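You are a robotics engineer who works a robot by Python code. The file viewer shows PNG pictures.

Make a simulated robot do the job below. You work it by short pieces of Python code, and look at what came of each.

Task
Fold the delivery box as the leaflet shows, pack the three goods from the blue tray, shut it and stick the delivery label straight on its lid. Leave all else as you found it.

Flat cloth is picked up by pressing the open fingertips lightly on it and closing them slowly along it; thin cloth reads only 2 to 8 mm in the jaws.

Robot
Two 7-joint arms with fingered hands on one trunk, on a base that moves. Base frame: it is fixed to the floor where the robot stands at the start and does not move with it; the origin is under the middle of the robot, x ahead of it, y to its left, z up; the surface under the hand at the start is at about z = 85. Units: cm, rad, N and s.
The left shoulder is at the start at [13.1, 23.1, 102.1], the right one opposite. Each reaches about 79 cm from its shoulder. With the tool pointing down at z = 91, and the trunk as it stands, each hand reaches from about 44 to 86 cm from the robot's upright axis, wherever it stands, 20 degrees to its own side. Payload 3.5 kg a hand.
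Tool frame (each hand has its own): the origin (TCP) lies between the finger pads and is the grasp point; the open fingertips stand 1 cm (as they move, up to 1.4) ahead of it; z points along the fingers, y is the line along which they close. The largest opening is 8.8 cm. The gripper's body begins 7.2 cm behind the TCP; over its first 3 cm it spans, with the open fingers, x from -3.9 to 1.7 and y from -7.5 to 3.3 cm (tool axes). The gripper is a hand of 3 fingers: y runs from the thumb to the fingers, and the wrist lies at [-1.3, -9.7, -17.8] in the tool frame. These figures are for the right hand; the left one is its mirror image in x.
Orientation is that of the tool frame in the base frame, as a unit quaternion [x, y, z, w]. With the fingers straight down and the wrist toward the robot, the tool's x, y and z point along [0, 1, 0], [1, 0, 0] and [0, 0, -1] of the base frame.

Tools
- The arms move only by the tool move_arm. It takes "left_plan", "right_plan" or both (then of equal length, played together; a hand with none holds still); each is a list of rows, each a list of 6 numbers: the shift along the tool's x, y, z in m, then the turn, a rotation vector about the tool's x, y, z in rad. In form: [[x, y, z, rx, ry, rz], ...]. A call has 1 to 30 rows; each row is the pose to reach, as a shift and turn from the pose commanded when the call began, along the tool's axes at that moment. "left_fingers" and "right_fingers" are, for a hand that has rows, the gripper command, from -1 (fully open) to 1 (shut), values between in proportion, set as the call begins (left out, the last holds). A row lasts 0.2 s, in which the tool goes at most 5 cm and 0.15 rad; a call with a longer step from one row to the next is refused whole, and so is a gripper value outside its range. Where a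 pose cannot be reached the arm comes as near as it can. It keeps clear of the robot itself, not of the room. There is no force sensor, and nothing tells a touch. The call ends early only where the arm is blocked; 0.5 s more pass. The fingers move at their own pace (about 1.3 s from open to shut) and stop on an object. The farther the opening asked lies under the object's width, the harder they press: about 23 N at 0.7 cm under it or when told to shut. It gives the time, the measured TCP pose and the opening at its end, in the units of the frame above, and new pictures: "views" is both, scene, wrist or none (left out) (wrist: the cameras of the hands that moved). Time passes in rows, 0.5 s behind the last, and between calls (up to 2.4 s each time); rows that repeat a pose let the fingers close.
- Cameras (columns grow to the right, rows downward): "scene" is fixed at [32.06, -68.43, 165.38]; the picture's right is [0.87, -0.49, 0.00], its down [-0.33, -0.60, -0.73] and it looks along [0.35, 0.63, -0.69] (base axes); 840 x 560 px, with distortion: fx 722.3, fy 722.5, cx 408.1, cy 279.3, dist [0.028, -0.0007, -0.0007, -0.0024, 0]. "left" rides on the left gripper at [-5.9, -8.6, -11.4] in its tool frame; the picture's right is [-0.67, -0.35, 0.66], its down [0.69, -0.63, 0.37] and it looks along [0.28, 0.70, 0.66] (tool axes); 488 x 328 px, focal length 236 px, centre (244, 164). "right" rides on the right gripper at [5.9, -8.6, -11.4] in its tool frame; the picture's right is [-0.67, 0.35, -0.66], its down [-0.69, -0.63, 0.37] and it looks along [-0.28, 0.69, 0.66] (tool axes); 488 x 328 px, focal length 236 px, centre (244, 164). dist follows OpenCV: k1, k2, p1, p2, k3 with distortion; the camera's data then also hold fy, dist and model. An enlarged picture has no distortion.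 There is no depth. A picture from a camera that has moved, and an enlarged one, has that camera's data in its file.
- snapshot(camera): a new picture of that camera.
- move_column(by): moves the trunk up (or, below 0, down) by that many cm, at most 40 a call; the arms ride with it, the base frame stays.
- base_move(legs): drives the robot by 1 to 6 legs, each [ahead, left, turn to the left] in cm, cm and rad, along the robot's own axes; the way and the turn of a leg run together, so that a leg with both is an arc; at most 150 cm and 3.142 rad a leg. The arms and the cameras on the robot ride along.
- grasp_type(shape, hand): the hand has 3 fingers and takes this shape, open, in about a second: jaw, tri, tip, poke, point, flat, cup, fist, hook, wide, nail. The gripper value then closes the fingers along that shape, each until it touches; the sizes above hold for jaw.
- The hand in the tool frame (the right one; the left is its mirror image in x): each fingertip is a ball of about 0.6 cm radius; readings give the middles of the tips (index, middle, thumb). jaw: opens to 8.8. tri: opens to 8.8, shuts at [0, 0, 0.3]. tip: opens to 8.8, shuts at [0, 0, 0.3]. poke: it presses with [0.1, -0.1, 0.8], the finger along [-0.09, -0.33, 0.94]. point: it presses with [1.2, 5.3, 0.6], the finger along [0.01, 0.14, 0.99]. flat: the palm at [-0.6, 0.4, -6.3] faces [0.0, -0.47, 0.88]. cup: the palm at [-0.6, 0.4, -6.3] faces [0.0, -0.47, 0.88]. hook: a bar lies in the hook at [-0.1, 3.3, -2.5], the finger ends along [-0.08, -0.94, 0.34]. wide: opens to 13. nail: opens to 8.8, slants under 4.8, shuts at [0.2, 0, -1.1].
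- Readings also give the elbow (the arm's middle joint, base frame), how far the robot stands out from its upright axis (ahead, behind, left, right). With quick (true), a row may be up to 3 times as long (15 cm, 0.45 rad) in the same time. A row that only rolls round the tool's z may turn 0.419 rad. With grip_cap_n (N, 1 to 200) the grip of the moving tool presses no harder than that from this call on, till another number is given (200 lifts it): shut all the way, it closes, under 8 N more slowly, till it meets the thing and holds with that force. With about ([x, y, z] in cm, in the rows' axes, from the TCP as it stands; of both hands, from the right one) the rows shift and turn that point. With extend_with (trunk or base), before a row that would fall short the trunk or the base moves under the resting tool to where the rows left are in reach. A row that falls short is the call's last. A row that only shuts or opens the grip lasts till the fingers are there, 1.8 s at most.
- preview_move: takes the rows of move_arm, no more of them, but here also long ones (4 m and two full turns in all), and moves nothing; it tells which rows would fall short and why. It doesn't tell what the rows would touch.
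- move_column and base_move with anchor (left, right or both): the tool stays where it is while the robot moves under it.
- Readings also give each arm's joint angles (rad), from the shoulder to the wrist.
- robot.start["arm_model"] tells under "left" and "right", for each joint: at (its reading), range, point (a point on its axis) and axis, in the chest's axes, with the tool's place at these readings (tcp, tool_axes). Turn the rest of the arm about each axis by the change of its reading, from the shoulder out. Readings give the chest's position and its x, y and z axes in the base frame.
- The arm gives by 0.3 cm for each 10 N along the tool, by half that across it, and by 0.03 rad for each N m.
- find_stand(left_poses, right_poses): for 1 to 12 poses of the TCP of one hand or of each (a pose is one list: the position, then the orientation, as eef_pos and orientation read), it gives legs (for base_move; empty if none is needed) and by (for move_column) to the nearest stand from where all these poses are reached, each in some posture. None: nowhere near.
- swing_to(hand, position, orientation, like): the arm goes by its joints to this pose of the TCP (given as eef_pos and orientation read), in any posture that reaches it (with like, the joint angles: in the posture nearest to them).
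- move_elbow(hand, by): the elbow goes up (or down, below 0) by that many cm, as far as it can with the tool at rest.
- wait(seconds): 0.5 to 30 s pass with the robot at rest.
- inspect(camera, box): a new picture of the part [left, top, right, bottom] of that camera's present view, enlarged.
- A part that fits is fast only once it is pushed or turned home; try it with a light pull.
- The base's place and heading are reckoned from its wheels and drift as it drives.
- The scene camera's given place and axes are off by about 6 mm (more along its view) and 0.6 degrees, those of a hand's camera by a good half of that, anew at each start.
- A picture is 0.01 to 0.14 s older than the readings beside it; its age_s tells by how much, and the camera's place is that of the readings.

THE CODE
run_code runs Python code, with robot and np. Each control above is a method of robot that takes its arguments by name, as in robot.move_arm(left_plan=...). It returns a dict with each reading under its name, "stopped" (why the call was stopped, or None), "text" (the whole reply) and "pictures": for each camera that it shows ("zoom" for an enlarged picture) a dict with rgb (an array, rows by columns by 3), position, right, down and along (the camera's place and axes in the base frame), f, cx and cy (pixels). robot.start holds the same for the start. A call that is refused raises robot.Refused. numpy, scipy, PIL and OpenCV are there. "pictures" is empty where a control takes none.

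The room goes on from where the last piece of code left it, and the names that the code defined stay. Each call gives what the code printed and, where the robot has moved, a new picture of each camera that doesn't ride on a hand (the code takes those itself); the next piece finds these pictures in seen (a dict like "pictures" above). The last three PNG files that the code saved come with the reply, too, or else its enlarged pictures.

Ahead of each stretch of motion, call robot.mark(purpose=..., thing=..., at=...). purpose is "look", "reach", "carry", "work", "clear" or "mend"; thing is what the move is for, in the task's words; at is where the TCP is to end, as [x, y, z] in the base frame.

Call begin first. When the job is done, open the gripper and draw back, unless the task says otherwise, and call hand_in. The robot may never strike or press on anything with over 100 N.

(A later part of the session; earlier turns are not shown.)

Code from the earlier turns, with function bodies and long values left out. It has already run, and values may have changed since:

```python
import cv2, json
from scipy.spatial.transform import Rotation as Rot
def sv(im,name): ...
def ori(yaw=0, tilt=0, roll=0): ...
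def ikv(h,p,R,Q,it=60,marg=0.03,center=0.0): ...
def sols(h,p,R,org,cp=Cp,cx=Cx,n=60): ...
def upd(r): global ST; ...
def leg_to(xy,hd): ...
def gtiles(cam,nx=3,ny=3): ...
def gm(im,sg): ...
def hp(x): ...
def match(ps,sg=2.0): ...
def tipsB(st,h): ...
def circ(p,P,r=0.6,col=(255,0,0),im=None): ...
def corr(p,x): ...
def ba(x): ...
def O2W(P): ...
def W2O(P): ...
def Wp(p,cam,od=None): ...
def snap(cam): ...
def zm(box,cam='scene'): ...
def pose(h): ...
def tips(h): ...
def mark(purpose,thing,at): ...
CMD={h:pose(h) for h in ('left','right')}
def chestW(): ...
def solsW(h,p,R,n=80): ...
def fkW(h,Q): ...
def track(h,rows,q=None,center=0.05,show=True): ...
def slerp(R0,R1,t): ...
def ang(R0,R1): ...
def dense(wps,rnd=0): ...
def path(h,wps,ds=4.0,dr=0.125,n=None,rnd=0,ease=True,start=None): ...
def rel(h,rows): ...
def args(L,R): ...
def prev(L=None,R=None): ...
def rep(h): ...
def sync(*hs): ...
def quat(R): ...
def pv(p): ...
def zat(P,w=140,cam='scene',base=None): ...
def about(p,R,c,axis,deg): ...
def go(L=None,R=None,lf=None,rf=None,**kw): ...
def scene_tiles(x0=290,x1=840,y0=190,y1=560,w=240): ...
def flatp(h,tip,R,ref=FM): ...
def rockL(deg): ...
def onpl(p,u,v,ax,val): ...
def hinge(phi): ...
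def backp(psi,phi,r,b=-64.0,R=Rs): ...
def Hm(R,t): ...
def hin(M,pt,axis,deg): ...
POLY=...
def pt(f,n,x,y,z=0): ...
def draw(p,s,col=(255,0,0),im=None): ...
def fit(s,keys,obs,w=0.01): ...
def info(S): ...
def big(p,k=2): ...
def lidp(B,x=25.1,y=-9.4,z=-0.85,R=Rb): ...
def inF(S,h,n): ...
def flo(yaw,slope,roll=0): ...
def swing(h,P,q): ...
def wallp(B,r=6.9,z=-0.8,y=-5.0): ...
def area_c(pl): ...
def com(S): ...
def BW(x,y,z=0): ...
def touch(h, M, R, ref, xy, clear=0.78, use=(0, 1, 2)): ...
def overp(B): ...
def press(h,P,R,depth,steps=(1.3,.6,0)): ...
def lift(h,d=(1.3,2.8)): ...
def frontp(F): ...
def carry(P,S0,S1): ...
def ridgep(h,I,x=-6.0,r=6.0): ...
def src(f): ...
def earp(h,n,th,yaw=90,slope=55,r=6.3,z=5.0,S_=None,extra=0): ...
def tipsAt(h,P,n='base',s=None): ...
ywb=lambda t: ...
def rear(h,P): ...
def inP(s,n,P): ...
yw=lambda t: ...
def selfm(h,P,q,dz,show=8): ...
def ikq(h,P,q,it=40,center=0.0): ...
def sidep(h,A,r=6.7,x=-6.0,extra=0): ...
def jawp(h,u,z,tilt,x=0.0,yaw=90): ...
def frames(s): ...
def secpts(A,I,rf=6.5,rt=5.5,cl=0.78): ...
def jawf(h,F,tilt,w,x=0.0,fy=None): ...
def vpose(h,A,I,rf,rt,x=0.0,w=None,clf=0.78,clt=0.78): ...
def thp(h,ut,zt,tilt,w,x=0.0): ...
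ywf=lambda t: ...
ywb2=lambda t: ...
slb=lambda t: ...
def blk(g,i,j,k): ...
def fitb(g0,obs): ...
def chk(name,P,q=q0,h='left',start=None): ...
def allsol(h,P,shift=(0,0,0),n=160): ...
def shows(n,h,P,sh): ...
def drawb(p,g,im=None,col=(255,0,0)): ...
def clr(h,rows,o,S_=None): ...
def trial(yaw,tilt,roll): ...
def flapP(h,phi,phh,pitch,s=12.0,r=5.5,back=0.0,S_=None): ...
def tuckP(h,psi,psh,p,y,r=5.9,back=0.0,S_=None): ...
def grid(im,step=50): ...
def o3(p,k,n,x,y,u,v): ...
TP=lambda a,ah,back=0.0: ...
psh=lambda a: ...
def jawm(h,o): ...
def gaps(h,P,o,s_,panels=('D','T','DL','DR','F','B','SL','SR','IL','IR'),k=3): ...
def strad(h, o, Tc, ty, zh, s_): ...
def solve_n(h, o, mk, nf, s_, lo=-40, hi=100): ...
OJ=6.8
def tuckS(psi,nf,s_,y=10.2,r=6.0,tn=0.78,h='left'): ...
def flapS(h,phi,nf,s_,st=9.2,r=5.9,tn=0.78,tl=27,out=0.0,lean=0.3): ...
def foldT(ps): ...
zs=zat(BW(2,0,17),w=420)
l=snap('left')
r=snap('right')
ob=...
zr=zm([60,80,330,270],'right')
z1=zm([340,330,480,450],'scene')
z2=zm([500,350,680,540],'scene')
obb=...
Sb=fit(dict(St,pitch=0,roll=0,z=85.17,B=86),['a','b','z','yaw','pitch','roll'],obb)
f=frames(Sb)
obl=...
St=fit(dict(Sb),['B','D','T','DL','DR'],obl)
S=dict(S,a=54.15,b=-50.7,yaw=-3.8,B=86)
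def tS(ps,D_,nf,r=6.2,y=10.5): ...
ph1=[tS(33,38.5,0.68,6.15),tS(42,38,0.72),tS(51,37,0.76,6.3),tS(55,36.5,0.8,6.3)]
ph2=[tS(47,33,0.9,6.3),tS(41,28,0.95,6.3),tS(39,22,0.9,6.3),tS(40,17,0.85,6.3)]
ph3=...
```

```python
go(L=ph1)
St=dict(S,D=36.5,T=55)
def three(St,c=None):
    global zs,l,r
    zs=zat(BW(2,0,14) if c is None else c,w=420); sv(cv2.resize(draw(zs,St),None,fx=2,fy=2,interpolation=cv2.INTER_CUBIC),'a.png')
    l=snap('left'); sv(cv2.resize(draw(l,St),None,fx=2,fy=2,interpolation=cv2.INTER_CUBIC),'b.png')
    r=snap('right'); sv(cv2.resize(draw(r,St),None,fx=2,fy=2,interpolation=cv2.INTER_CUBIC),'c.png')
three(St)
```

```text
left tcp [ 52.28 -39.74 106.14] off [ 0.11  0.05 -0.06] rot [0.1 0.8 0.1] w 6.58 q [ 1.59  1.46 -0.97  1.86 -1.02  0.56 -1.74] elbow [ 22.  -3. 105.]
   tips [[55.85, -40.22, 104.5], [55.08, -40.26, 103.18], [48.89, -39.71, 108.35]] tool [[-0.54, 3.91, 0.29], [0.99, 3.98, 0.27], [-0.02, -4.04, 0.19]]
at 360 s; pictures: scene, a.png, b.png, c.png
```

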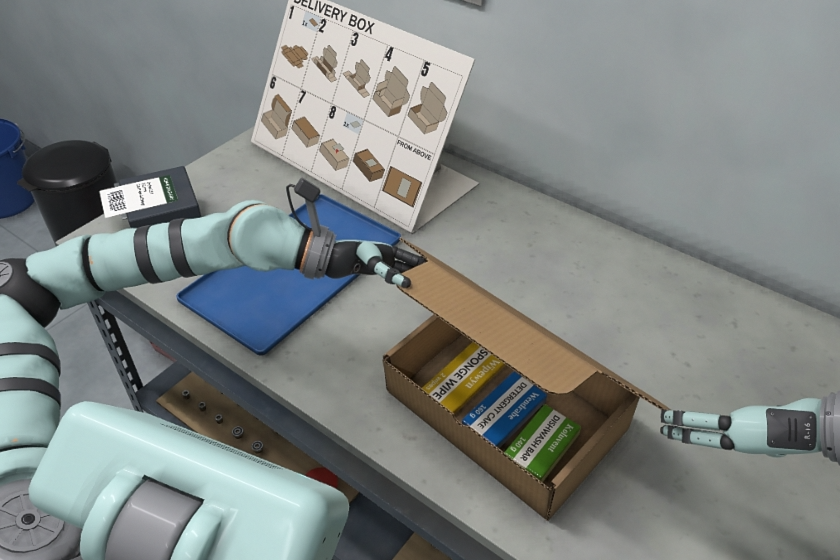

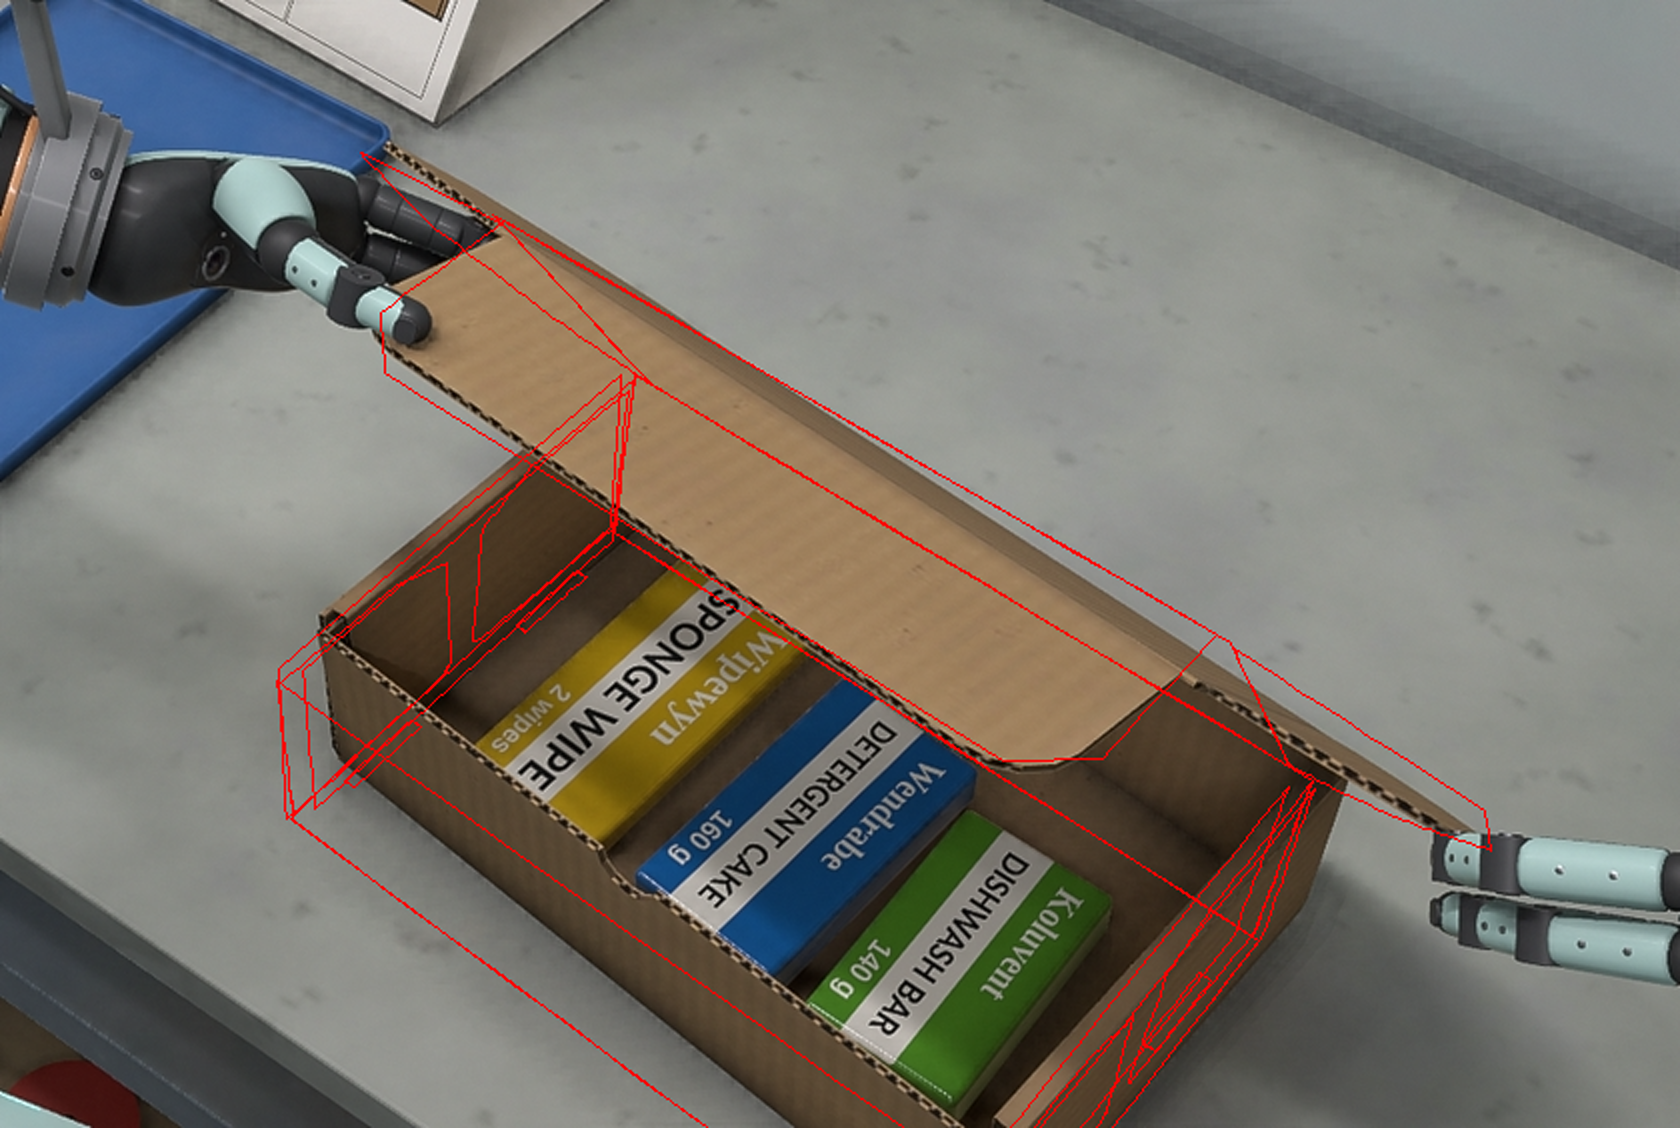

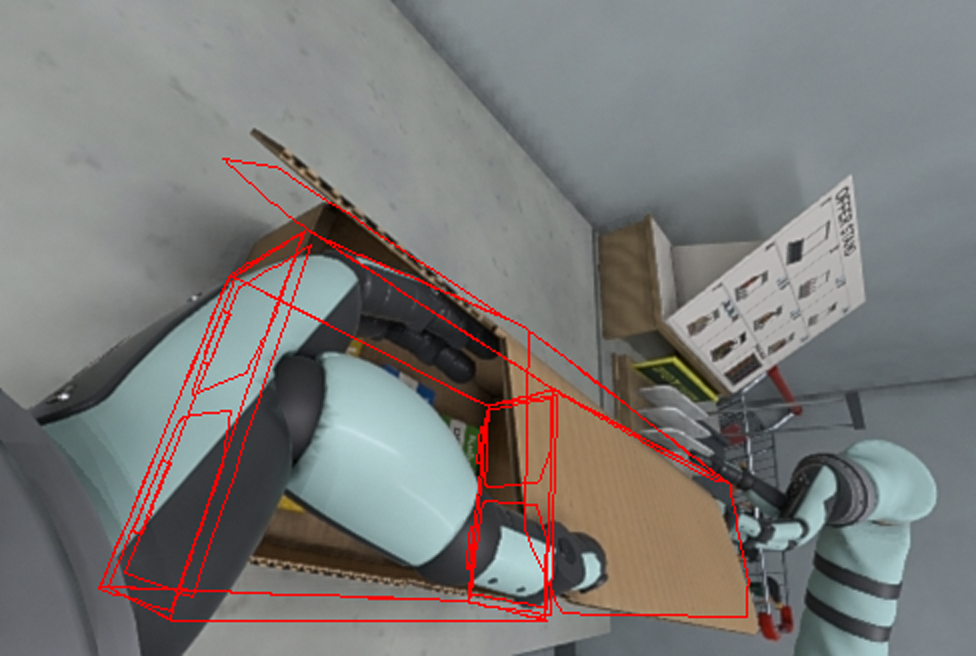

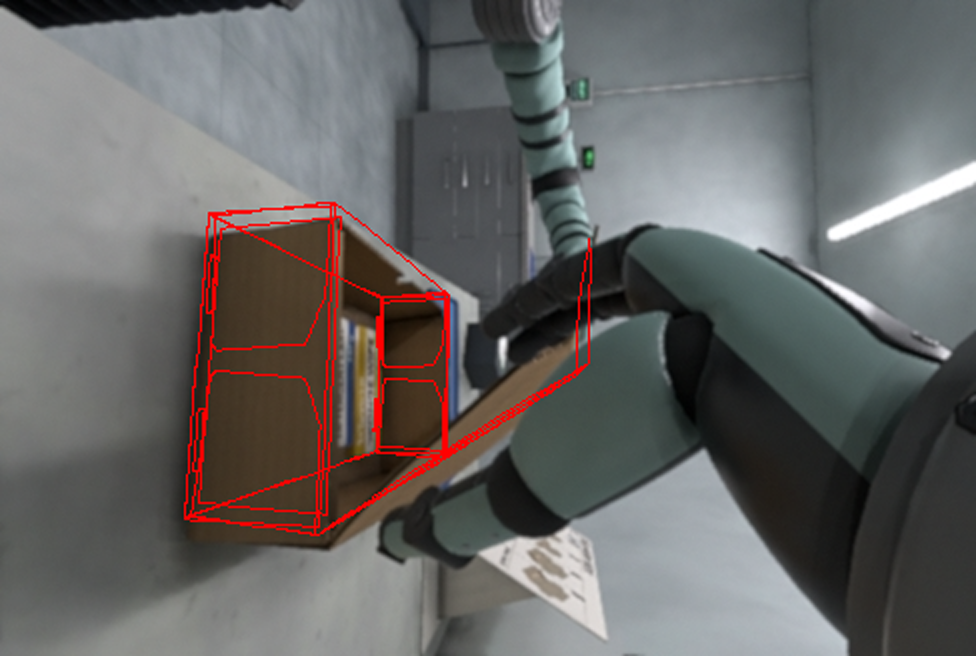

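```python
obb=[o3(r,2,'SR',-8.8,-21.65,333,221),o3(r,2,'SR',8.8,-21.65,328,545),o3(r,2,'SR',-8.8,-13.6,218,235),o3(r,2,'SR',8.8,-13.6,193,538),
     o3(zs,2,'SL',-8.8,21.65,321,613),o3(zs,2,'SL',-8.8,13.6,335,758),o3(zs,2,'SR',8.8,-13.6,1303,912),o3(l,2,'SL',8.8,21.65,325,205),o3(l,2,'SL',8.8,13.6,255,245)]
Sb=fit(dict(S,a=56),['a','b','z','yaw','pitch','roll'],obb)
f=frames(Sb); print([np.round(pt(f,'base',x,y),2) for x in (-8.7,8.7) for y in (13.6,-13.6)])
obl=[o3(zs,2,'DL',30.3,19.55,386,147),o3(zs,2,'T',33.47,12.1,503,233),o3(zs,2,'T',33.47,-12.1,1180,677),o3(zs,2,'T',40.87,-9.8,1000,765),o3(zs,2,'T',40.87,9.8,378,340),o3(l,2,'DL',23.9,19.55,253,131),o3(l,2,'T',33.47,12.1,505,338),o3(l,2,'T',40.87,-10.3,755,633),o3(r,2,'B',16.57,-13.35,331,548)]
St=fit(dict(Sb,D=45,T=40),['B','D','T'],obl)
print([np.round(inP(St,'T',t),2) for t in tips('left')],[np.round(inP(St,'D',t),2) for t in tips('left')])
print([np.round(inP(St,'DR',t),2) for t in tips('right')])
sv(cv2.resize(draw(zs,St),None,fx=2,fy=2,interpolation=cv2.INTER_CUBIC),'a.png')
z1=zat(tips('left')[2],w=110); sv(z1['rgb'],'b.png')
```

```text
{'a': 56.02, 'b': -50.8, 'z': 85.47, 'yaw': -7.38, 'pitch': 2.18, 'roll': -0.49} res mm [5.3 0.5 1.2 3.6 2.  2.8 2.6 2.7 2. ]
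[array([ 49.15, -36.19,  85.02]), array([ 45.65, -63.17,  85.26]), array([ 66.39, -38.43,  85.68]), array([ 62.89, -65.4 ,  85.92])]
{'B': 87.21, 'D': 40.85, 'T': 39.15} res mm [ 1.7  0.6  2.3 15.6  5.2  3.5  4.8  3.2  1.9]
[array([32.5, 10.3,  1.8]), array([33. , 10.2,  3.3]), array([40.1,  9.9, -0.7])] [array([31.6, 10.3,  0.8]), array([31. , 10.2,  2.3]), array([39. ,  9.9,  3.6])]
[array([ 30.5, -20.5,   1.4]), array([ 30.5, -19.9,   0.2]), array([ 25.1, -25.3,  -2.3])]
at 360 s; pictures: a.png, b.png
```

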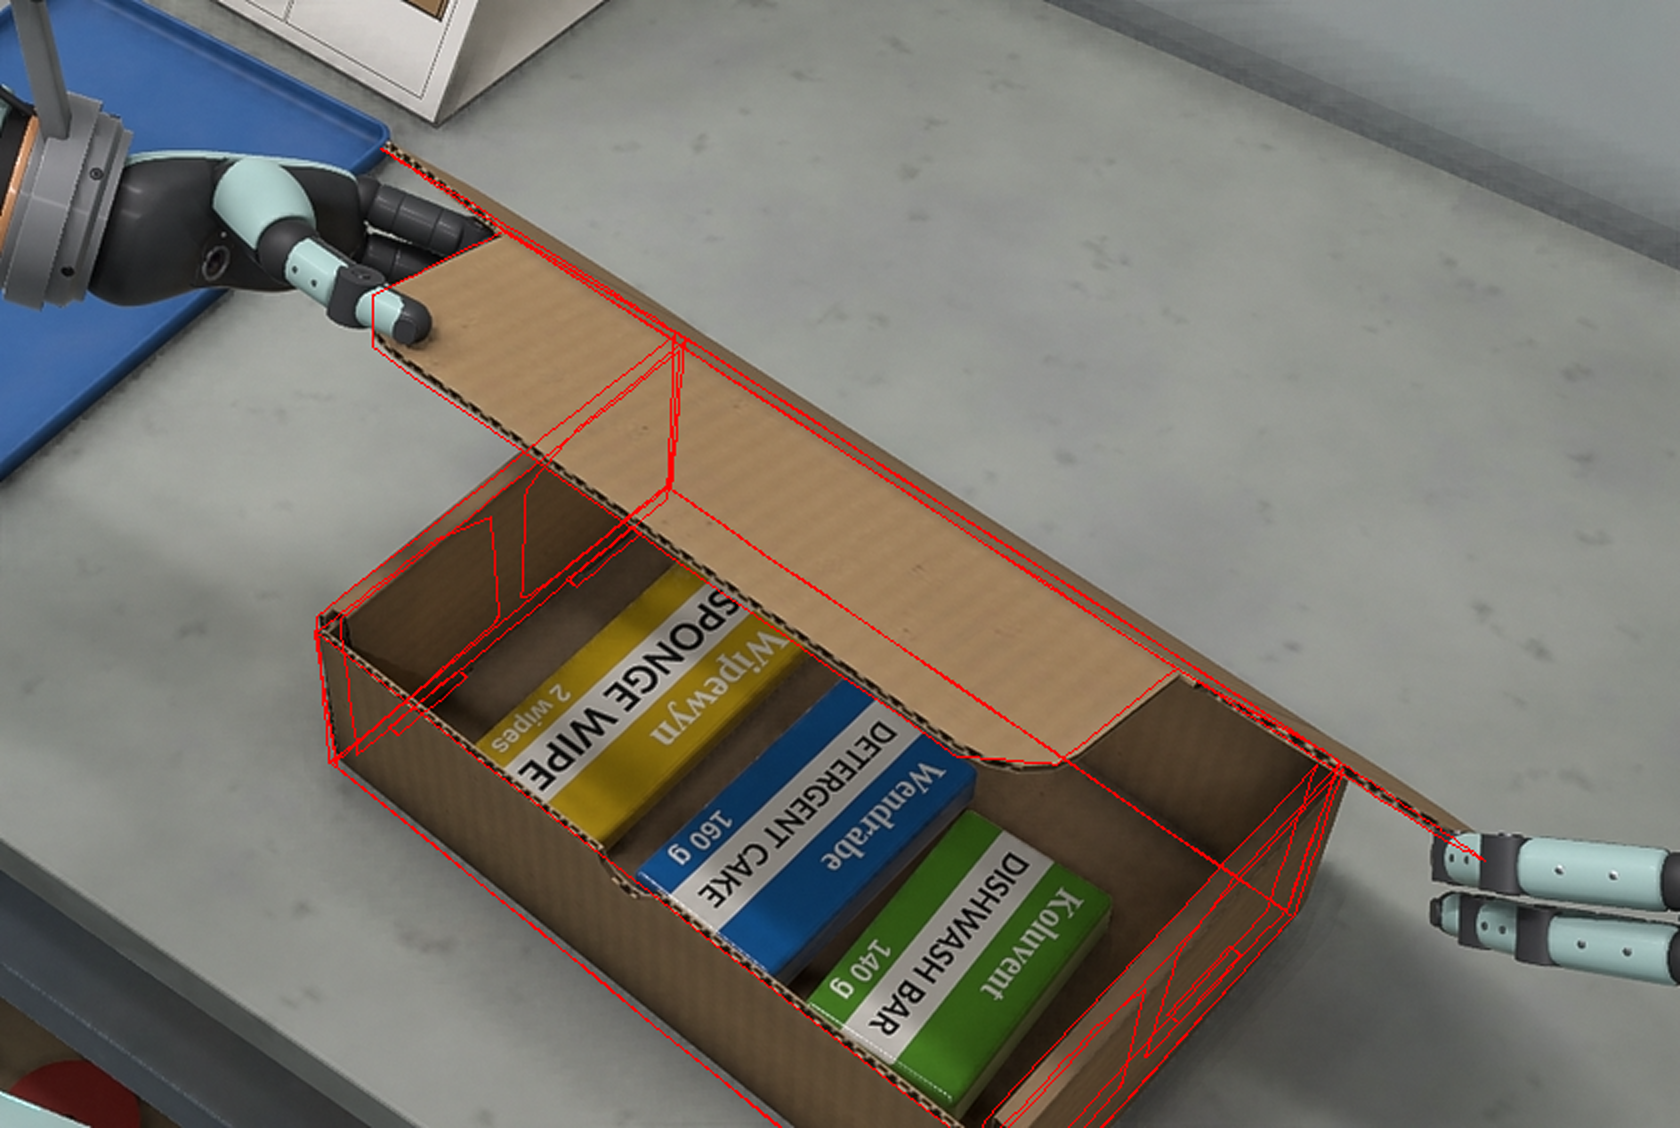

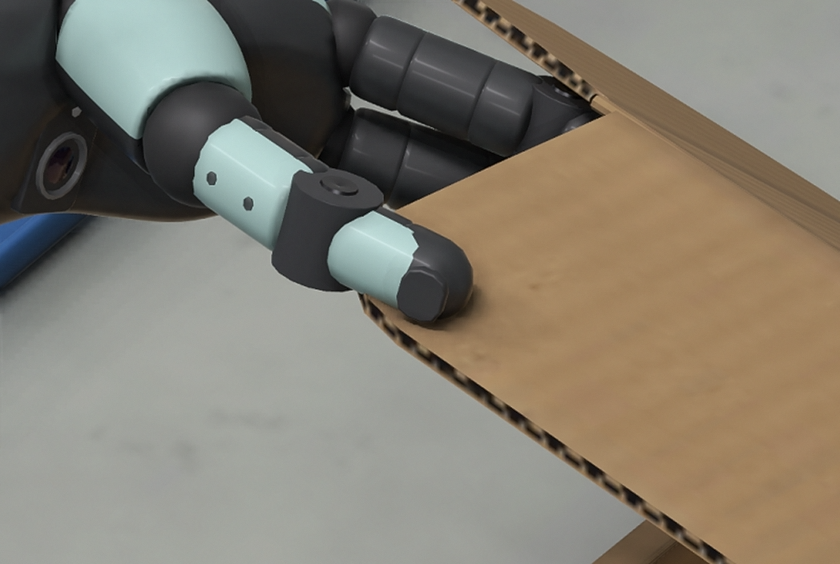

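```python
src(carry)
S0_=dict(St)
pv_=pt(frames(S0_),'base',0,-13.3); print(pv_)
S1_=dict(St,a=pv_[0]-0.3,b=pv_[1]+13.3,yaw=0.5,pitch=0.3,roll=0,z=85.22)
P1=carry(CMD['left'],S0_,S1_); print(np.round(P1[0]-CMD['left'][0],2))
S=dict(S1_,pitch=0,z=85.17,yaw=0.0)
Rw=ori(90,12,-8) ; print('lean check',np.round(Rw[:,2],2))
def wallP(z,x=-5.0): return BW(x,-13.3,z),ori(90+S['yaw'],12,ROLLW)
for ROLLW in (8,-8):
    print(ROLLW,np.round(wallP(6.6)[1][:,2],2),gaps('right',wallP(6.6),OJ,S,panels=('D','T','DR','F'),k=2),gaps('right',wallP(12),OJ,S,panels=('D','T','DR','F'),k=2))
for h in ('left','right'):
  q=[1.9,1.1,-1.3,1.2,-1.2,1.5,1.6]
  for D_,ph,ln in ((16,0,0.45),(14,20,0.4),(11,45,0.3),(11,75,0.15),(11,102,0.0),(30,102,-0.1),(48,102,-0.1)):
    s_=dict(S,D=D_,T=58); P,a=flapS(h,ph,np.interp(ph,[0,45,102],[0.62,0.75,1.1]),s_,lean=ln); q,e,pts=ikq(h,P,[1.9,1.1,-1.3,1.2,-1.2,1.5,1.6] if ph==0 else q,center=0.03)
    print(h,D_,ph,'a %.0f'%a,np.round(q,2),'%.2f'%e,np.round(pts[5]),gaps(h,P,OJ,dict(s_,DL=ph,DR=ph),k=3))
```

```text
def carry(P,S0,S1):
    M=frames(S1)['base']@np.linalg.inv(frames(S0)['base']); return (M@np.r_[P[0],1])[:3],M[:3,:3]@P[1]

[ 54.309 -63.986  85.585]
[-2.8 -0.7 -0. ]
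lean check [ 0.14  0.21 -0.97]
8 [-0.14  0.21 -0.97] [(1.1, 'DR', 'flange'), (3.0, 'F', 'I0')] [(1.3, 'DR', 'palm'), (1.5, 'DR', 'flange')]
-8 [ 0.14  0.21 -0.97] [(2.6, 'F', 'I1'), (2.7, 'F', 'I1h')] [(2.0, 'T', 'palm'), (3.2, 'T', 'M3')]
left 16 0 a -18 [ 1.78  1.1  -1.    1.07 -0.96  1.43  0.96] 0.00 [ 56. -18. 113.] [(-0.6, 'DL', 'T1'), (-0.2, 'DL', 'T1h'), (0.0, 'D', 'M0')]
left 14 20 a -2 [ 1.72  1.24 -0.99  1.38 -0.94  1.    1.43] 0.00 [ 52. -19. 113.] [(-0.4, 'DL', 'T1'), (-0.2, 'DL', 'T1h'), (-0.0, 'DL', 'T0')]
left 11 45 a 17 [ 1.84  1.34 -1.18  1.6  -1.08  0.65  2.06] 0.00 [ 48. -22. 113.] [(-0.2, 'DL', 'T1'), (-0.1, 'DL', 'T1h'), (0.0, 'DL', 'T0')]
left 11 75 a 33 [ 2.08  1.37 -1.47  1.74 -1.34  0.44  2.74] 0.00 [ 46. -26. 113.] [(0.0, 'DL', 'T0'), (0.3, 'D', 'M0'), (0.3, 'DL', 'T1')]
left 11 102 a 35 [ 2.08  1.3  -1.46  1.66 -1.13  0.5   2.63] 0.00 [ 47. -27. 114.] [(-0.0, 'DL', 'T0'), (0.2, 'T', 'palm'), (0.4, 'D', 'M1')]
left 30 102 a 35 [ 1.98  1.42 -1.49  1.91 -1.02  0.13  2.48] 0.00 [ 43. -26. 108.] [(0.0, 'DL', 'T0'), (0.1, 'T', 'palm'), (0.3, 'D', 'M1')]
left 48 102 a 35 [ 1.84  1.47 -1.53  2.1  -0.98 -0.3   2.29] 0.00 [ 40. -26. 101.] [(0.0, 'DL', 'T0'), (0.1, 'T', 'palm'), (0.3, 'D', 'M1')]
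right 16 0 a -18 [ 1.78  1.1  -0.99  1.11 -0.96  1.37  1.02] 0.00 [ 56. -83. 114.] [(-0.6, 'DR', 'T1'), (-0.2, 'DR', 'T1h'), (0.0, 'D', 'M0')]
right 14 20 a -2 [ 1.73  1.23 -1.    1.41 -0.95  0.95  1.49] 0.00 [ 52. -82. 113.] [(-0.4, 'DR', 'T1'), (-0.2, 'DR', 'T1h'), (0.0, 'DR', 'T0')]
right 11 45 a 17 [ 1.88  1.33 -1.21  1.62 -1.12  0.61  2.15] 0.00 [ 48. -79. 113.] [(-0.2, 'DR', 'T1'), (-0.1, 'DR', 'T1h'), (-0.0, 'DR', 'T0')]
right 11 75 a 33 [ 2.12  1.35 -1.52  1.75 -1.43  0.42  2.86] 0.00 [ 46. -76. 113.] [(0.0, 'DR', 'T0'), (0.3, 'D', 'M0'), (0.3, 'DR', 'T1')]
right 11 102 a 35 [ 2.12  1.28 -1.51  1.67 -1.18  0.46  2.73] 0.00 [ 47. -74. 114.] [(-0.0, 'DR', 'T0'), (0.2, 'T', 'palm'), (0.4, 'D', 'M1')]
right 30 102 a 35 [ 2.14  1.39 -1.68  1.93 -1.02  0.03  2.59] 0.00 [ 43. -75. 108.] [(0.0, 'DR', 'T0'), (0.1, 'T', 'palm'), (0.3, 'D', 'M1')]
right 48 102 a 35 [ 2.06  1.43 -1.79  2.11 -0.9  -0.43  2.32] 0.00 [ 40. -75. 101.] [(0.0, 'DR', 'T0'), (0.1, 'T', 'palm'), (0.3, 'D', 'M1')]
at 360 s; pictures: none, as the robot has not moved
```

```python
ROLLW=-13
Pw1=wallP(11.0,-5.2)
pR,RR=CMD['right']
rowsR=path('right',[(pR+[-3,-1.0,-2.0],slerp(RR,Pw1[1],0.35)),(Pw1[0]+[0,-3,0.6],slerp(RR,Pw1[1],0.9)),Pw1],ds=3.0,rnd=1.5)
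print(len(rowsR),[gaps('right',P,OJ,S,panels=('D','T','DR','F','SR','IR'),k=1)[0] for P in rowsR]); o=track('right',rowsR,show=20)
P1=(P1[0]+[-0.3,0,0.0],P1[1])
rowsL=path('left',[P1],n=len(rowsR))
prev(L=rowsL,R=rowsR)
mark('mend','box (square it and steady it)',Pw1[0])
go(L=rowsL,R=rowsR)
three(S)
```

```text
8 [(1.7, 'DR', 'M0'), (2.7, 'DR', 'M0'), (3.7, 'DR', 'M0'), (4.3, 'DR', 'M1'), (4.6, 'DR', 'M2'), (3.7, 'IR', 'I0'), (3.6, 'IR', 'I0'), (2.9, 'T', 'palm')]
0 [ 1.71  1.18 -0.84  1.05 -1.29  2.01  0.59] err 0.00 elbow [ 29. -94. 105.] wrist [ 55. -90. 115.]
7 [ 1.63  1.26 -0.9   1.73 -1.36  1.25  1.93] err 0.00 elbow [ 27. -96. 104.] wrist [ 47. -77. 111.]
every row is in reach
left fingertips at the last pose, as now bent (base frame): [[64.6, -16.2, 104.5], [64.0, -16.6, 103.3], [58.5, -19.3, 108.4]]
right fingertips at the last pose, as now bent (base frame): [[68.0, -36.0, 96.4], [69.3, -35.5, 96.7], [71.9, -43.0, 94.9]]
left tcp [ 48.94 -40.48 106.21] off [-0.12  0.01  0.01] rot [0.  0.1 0.1] w 7.01 q [ 1.8   1.6  -1.21  2.11 -1.47  0.36 -1.04] elbow [ 19.  -2. 109.]
   tips [[52.64, -40.55, 104.36], [51.73, -40.59, 103.19], [45.59, -41.02, 108.4]] tool [[-0.49, 4.09, 0.39], [0.99, 3.98, 0.27], [0.08, -4.03, 0.26]]
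right tcp [ 48.73 -64.02  96.06] off [-0.07 -0.03 -0.11] rot [-0.1  0.1 -0.1] w 6.87 q [ 1.58  1.25 -0.83  1.75 -1.41  1.28  1.96] elbow [ 27. -96. 103.]
   tips [[48.15, -60.0, 96.47], [49.5, -60.1, 96.79], [48.89, -67.92, 94.98]] tool [[0.48, 4.04, 0.31], [-0.9, 3.95, 0.28], [0.08, -4.04, 0.26]]
at 363 s; pictures: scene, a.png, b.png, c.png
```

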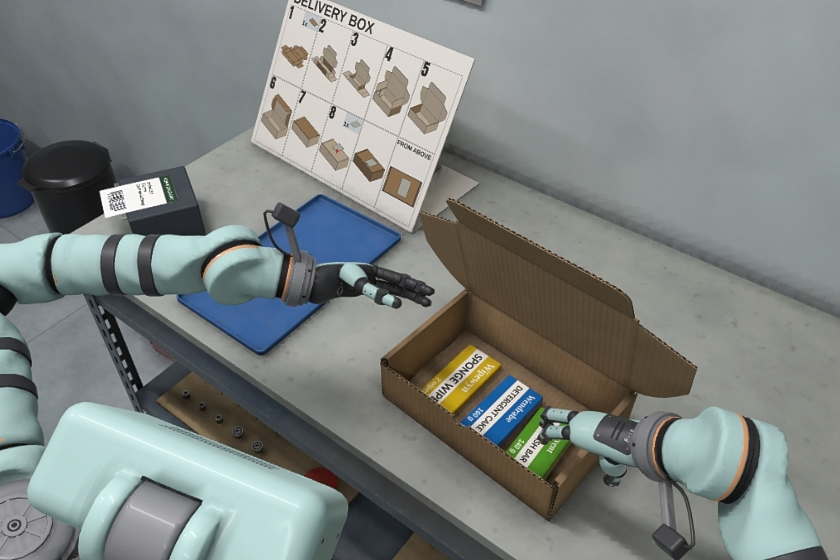

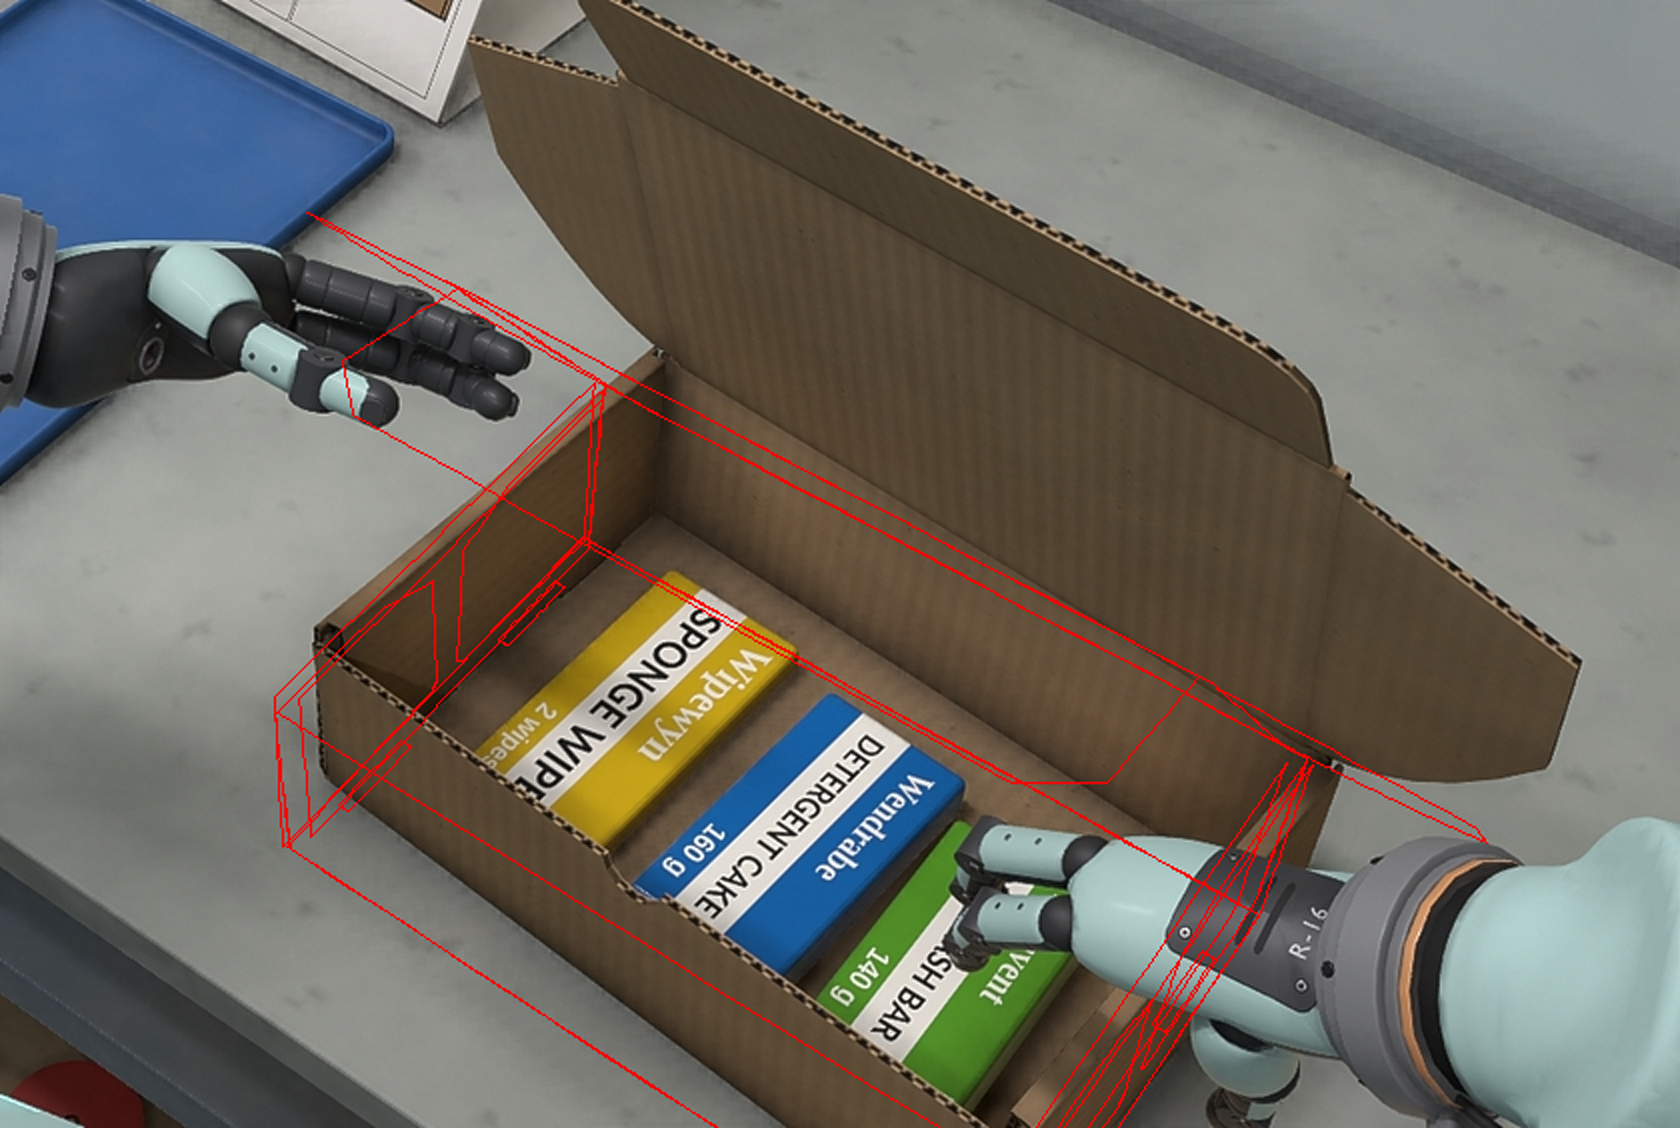

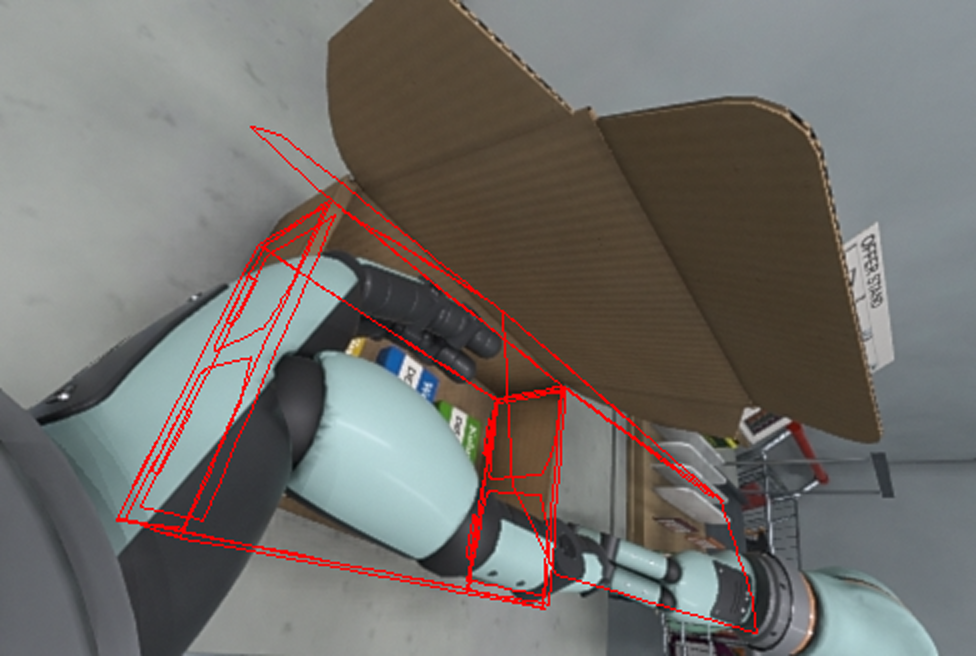

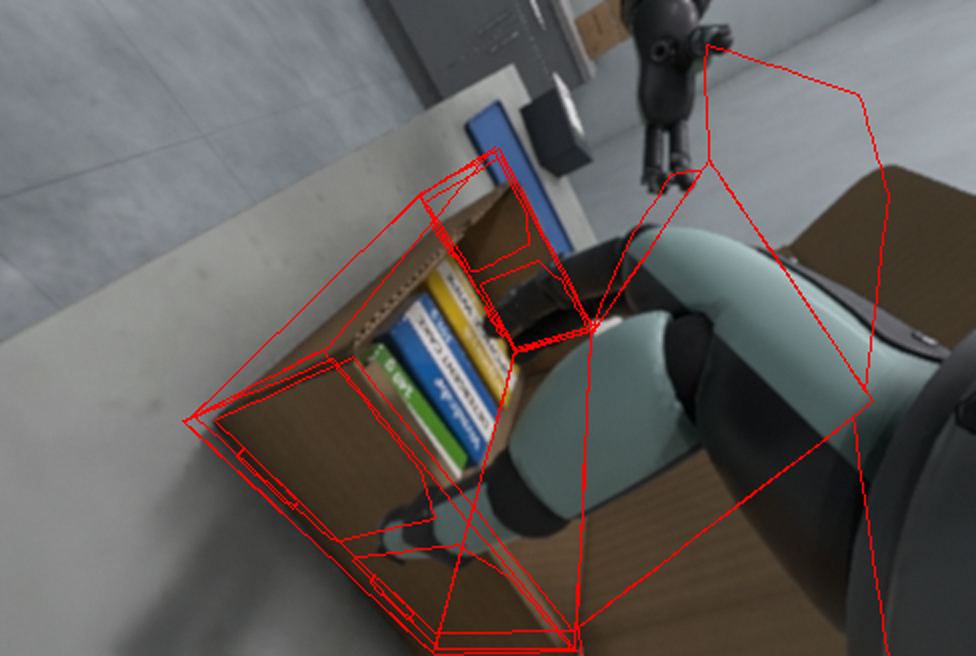

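```python
ob=[o3(zs,2,'SL',-8.8,21.65,316,628),o3(zs,2,'SL',-8.8,13.6,326,780),o3(zs,2,'SL',8.8,21.65,655,352),o3(zs,2,'base',8.7,12.75,655,515),o3(zs,2,'SR',8.8,-21.65,1343,765),
    o3(zs,2,'DL',30.3,19.55,470,42),o3(zs,2,'DL',23.9,19.55,498,153),o3(zs,2,'D',33.47,12.55,618,75),o3(zs,2,'D',33.47,-12.55,1349,478),o3(zs,2,'DR',30.3,-19.55,1577,668),o3(zs,2,'DR',23.9,-19.55,1547,766),
    o3(l,2,'D',33.47,12.55,588,110),o3(l,2,'DL',23.9,19.55,330,45),o3(l,2,'T',33.47,-12.1,752,403),o3(l,2,'T',40.87,-10.0,878,430),o3(l,2,'T',40.87,9.6,815,150),o3(l,2,'SL',8.8,21.65,352,178),
    o3(r,2,'SR',-8.8,-13.6,196,428),o3(r,2,'SR',-8.8,-21.65,338,362),o3(r,2,'SL',-8.8,21.65,508,182)]
Sn=fit(dict(S,a=55.8,yaw=-5,D=20,T=15,B=85.5),['a','b','yaw','D','T'],ob)
sv(cv2.resize(draw(zs,Sn),None,fx=2,fy=2,interpolation=cv2.INTER_CUBIC),'a.png')
Sg=dict(Sn,a=52.3,b=Sn['b'],yaw=0)
OW=8.8
def hookP(s_,x,z,y=1.0,dy=3.0): return pt(frames(s_),'base',x,y,z),ori(90+s_['yaw']+dy,0,-10)
for x in (-6.5,-7.0,-7.3):
    print(x,gaps('right',hookP(Sg,x,5.4),OW,dict(Sg,D=18,T=80),panels=('F',),k=6),gaps('right',hookP(Sg,x,5.4),OW,dict(Sg,D=18,T=80),panels=('T',),k=1))
print(gaps('right',hookP(Sg,-7,5.4,dy=-3),OW,Sg,panels=('F',),k=6))
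```

```text
{'a': 55.76, 'b': -50.67, 'yaw': -4.36, 'D': 22.24, 'T': 9.38} res mm [1.9 2.4 1.2 1.6 1.6 1.4 1.2 0.4 0.6 1.5 2.  1.7 2.6 4.5 7.8 6.8 1.3 6.7 6.8 8.8]
-6.5 [(0.4, 'F', 'I1h'), (0.4, 'F', 'I2'), (0.7, 'F', 'I1'), (1.2, 'F', 'I0'), (1.2, 'F', 'I2h'), (1.5, 'F', 'T1h')] [(1.1, 'T', 'wrist')]
-7.0 [(-0.1, 'F', 'I1h'), (0.0, 'F', 'I2'), (0.2, 'F', 'I1'), (0.7, 'F', 'I0'), (1.0, 'F', 'I2h'), (1.0, 'F', 'T1h')] [(1.6, 'T', 'wrist')]
-7.3 [(-0.4, 'F', 'I1h'), (-0.1, 'F', 'I1'), (-0.1, 'F', 'I2'), (0.4, 'F', 'I0'), (0.7, 'F', 'T1h'), (0.8, 'F', 'T2')] [(1.9, 'T', 'wrist')]
[(0.4, 'F', 'T1h'), (0.5, 'F', 'I1h'), (0.5, 'F', 'I2'), (0.7, 'F', 'T1'), (0.7, 'F', 'T2'), (0.8, 'F', 'I1')]
at 363 s; pictures: a.png
```

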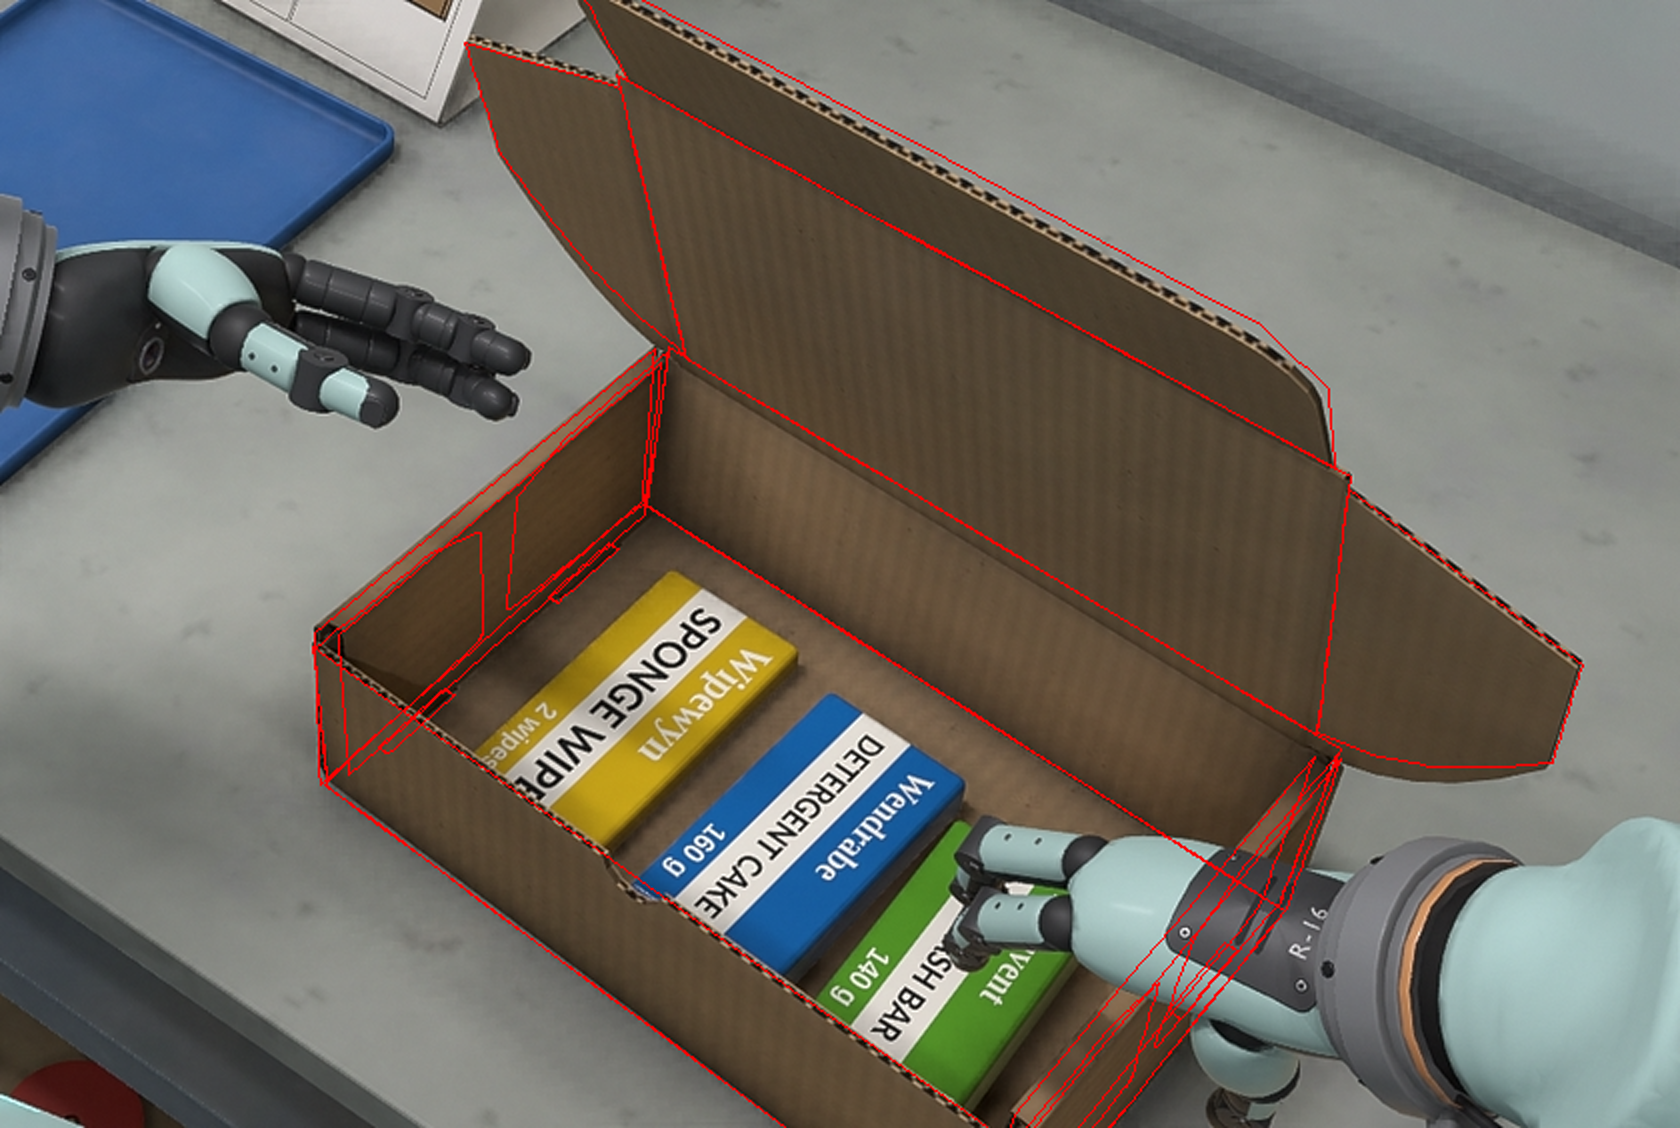

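```python
POLY['T']=[(33.47,-12.1),(33.47,12.1),(38.9,12.1),(40.1,11.4),(40.55,10.0),(40.55,-10.0),(40.1,-11.4),(38.9,-12.1)]
def hookP(s_,x,z,y=1.0,dy=-2.5): return pt(frames(s_),'base',x,y,z),ori(90+s_['yaw']+dy,0,-15)
for x in (-6.5,-6.9,-7.2):
    print(x,gaps('right',hookP(Sg,x,5.4),OW,dict(Sg,D=18,T=80),panels=('F',),k=4),gaps('right',hookP(Sg,x,5.4),OW,dict(Sg,D=18,T=80),panels=('T',),k=1))
XH=-7.05
wpR=[hookP(Sn,-5.3,10.6,y=-6),hookP(Sn,-5.0,9.0,y=0.3),hookP(Sn,-5.4,5.6)]
rA=path('right',wpR,ds=3.5,rnd=1.5); rB=path('right',[hookP(Sn,XH+0.4,5.4),hookP(Sg,XH,5.4)],ds=1.3,start=rA[-1])
print(len(rA),len(rB),[gaps('right',P,OW,Sn,k=1)[0] for P in rA]); o=track('right',rA+rB,show=20)
apL=tuckS(10,2.3,Sg,y=15.2,tn=1.9,r=5.6)[0]
pL,RL=CMD['left']
lA=path('left',[(np.array([51,-34.0,109.0]),slerp(RL,apL[1],0.35)),apL],rnd=1.5,n=len(rA)+len(rB))
print([gaps('left',P,OJ,Sn if i<len(rA) else Sg,k=1)[0] for i,P in enumerate(lA)], gaps('left',lA[-1],OJ,Sn,k=1)); o=track('left',lA,show=20)
prev(L=lA,R=rA+rB)
```

```text
-6.5 [(0.5, 'F', 'I2'), (0.8, 'F', 'I1h'), (0.8, 'F', 'T1h'), (0.8, 'F', 'T2')] [(3.9, 'T', 'wrist')]
-6.9 [(0.2, 'F', 'I2'), (0.4, 'F', 'I1h'), (0.4, 'F', 'T1h'), (0.5, 'F', 'T2')] [(4.3, 'T', 'wrist')]
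-7.2 [(-0.0, 'F', 'I2'), (0.1, 'F', 'I1h'), (0.1, 'F', 'T1h'), (0.3, 'F', 'T2')] [(4.6, 'T', 'wrist')]
7 6 [(3.0, 'SR', 'T0'), (1.4, 'SR', 'T0'), (2.0, 'IR', 'T0'), (3.5, 'F', 'I0'), (3.4, 'F', 'I0'), (2.2, 'F', 'I1h'), (1.6, 'F', 'I2')]
0 [ 1.65  1.2  -0.89  1.74 -1.49  1.28  2.05] err 0.00 elbow [ 28. -95. 103.] wrist [ 46. -75. 112.]
12 [ 1.79  0.88 -1.08  1.86 -1.95  1.25  2.59] err 0.00 elbow [ 34. -86. 103.] wrist [ 41. -59. 108.]
[(8.0, 'D', 'I1'), (7.8, 'DL', 'I1'), (7.7, 'DL', 'I1'), (7.6, 'DL', 'I1'), (7.5, 'DL', 'I0'), (7.3, 'DL', 'I0'), (7.1, 'DL', 'I0'), (2.4, 'DL', 'I1'), (2.2, 'DL', 'I1h'), (2.1, 'DL', 'I0'), (2.0, 'DL', 'I0'), (1.8, 'DL', 'I0'), (1.7, 'DL', 'I0')] [(3.8, 'T', 'T0')]
0 [ 1.78  1.59 -1.18  2.05 -1.3   0.44 -1.21] err 0.00 elbow [ 19.  -2. 108.] wrist [ 39. -23. 111.]
12 [ 2.04  1.19 -1.24  1.07 -1.15  1.87 -1.5 ] err 0.00 elbow [ 28. -11. 111.] wrist [ 54. -18. 121.]
every row is in reach
left fingertips at the last pose, as now bent (base frame): [[64.7, -10.9, 107.0], [63.4, -11.4, 107.2], [65.4, -10.5, 115.1]]
right fingertips at the last pose, as now bent (base frame): [[59.6, -24.0, 90.0], [60.8, -23.6, 90.3], [62.8, -31.5, 90.1]]
at 363 s; pictures: scene
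```

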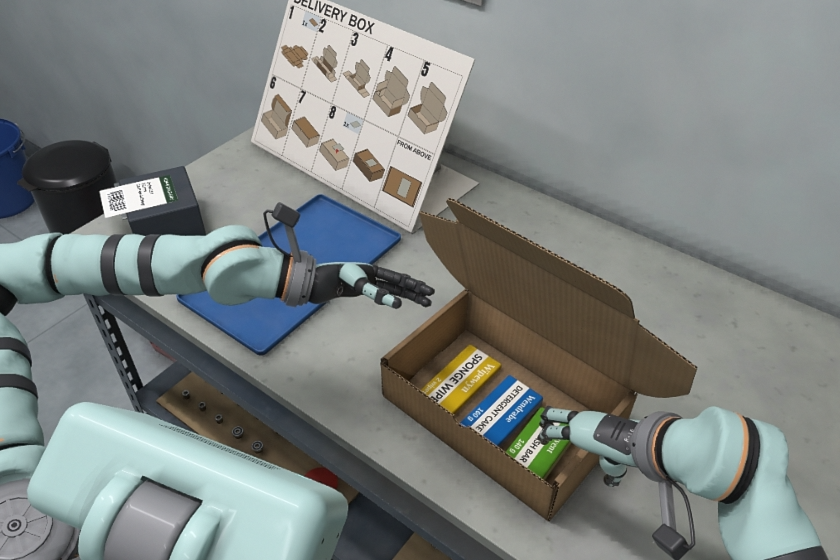

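```python
mark('mend','box (square it and steady it)',rB[-1][0])
go(L=lA,R=rA+rB,rf=-1)
S=dict(Sg); three(S)
```

```text
left tcp [ 54.78 -35.05 110.95] off [-0.09  0.17 -0.06] rot [ 0.2  0.2 -0.1] w 7.01 q [ 2.07  1.22 -1.28  1.1  -1.12  1.85 -1.49] elbow [ 27. -10. 112.]
   tips [[54.61, -35.39, 106.83], [53.16, -35.38, 107.19], [55.39, -35.33, 114.93]] tool [[-0.49, 4.09, 0.39], [0.99, 3.98, 0.27], [0.08, -4.03, 0.26]]
right tcp [ 45.32 -49.75  90.28] off [ 0.07 -0.08 -0.29] rot [-0.2  0.2 -0.1] w 8.32 q [ 1.79  0.89 -1.08  1.88 -1.96  1.25  2.62] elbow [ 33. -87. 103.]
   tips [[45.1, -44.79, 89.96], [46.43, -44.82, 90.19], [45.27, -54.82, 90.2]] tool [[0.51, 4.95, 0.18], [-0.84, 4.98, 0.3], [-0.15, -5.06, 0.14]]
at 366 s; pictures: scene, a.png, b.png, c.png
```

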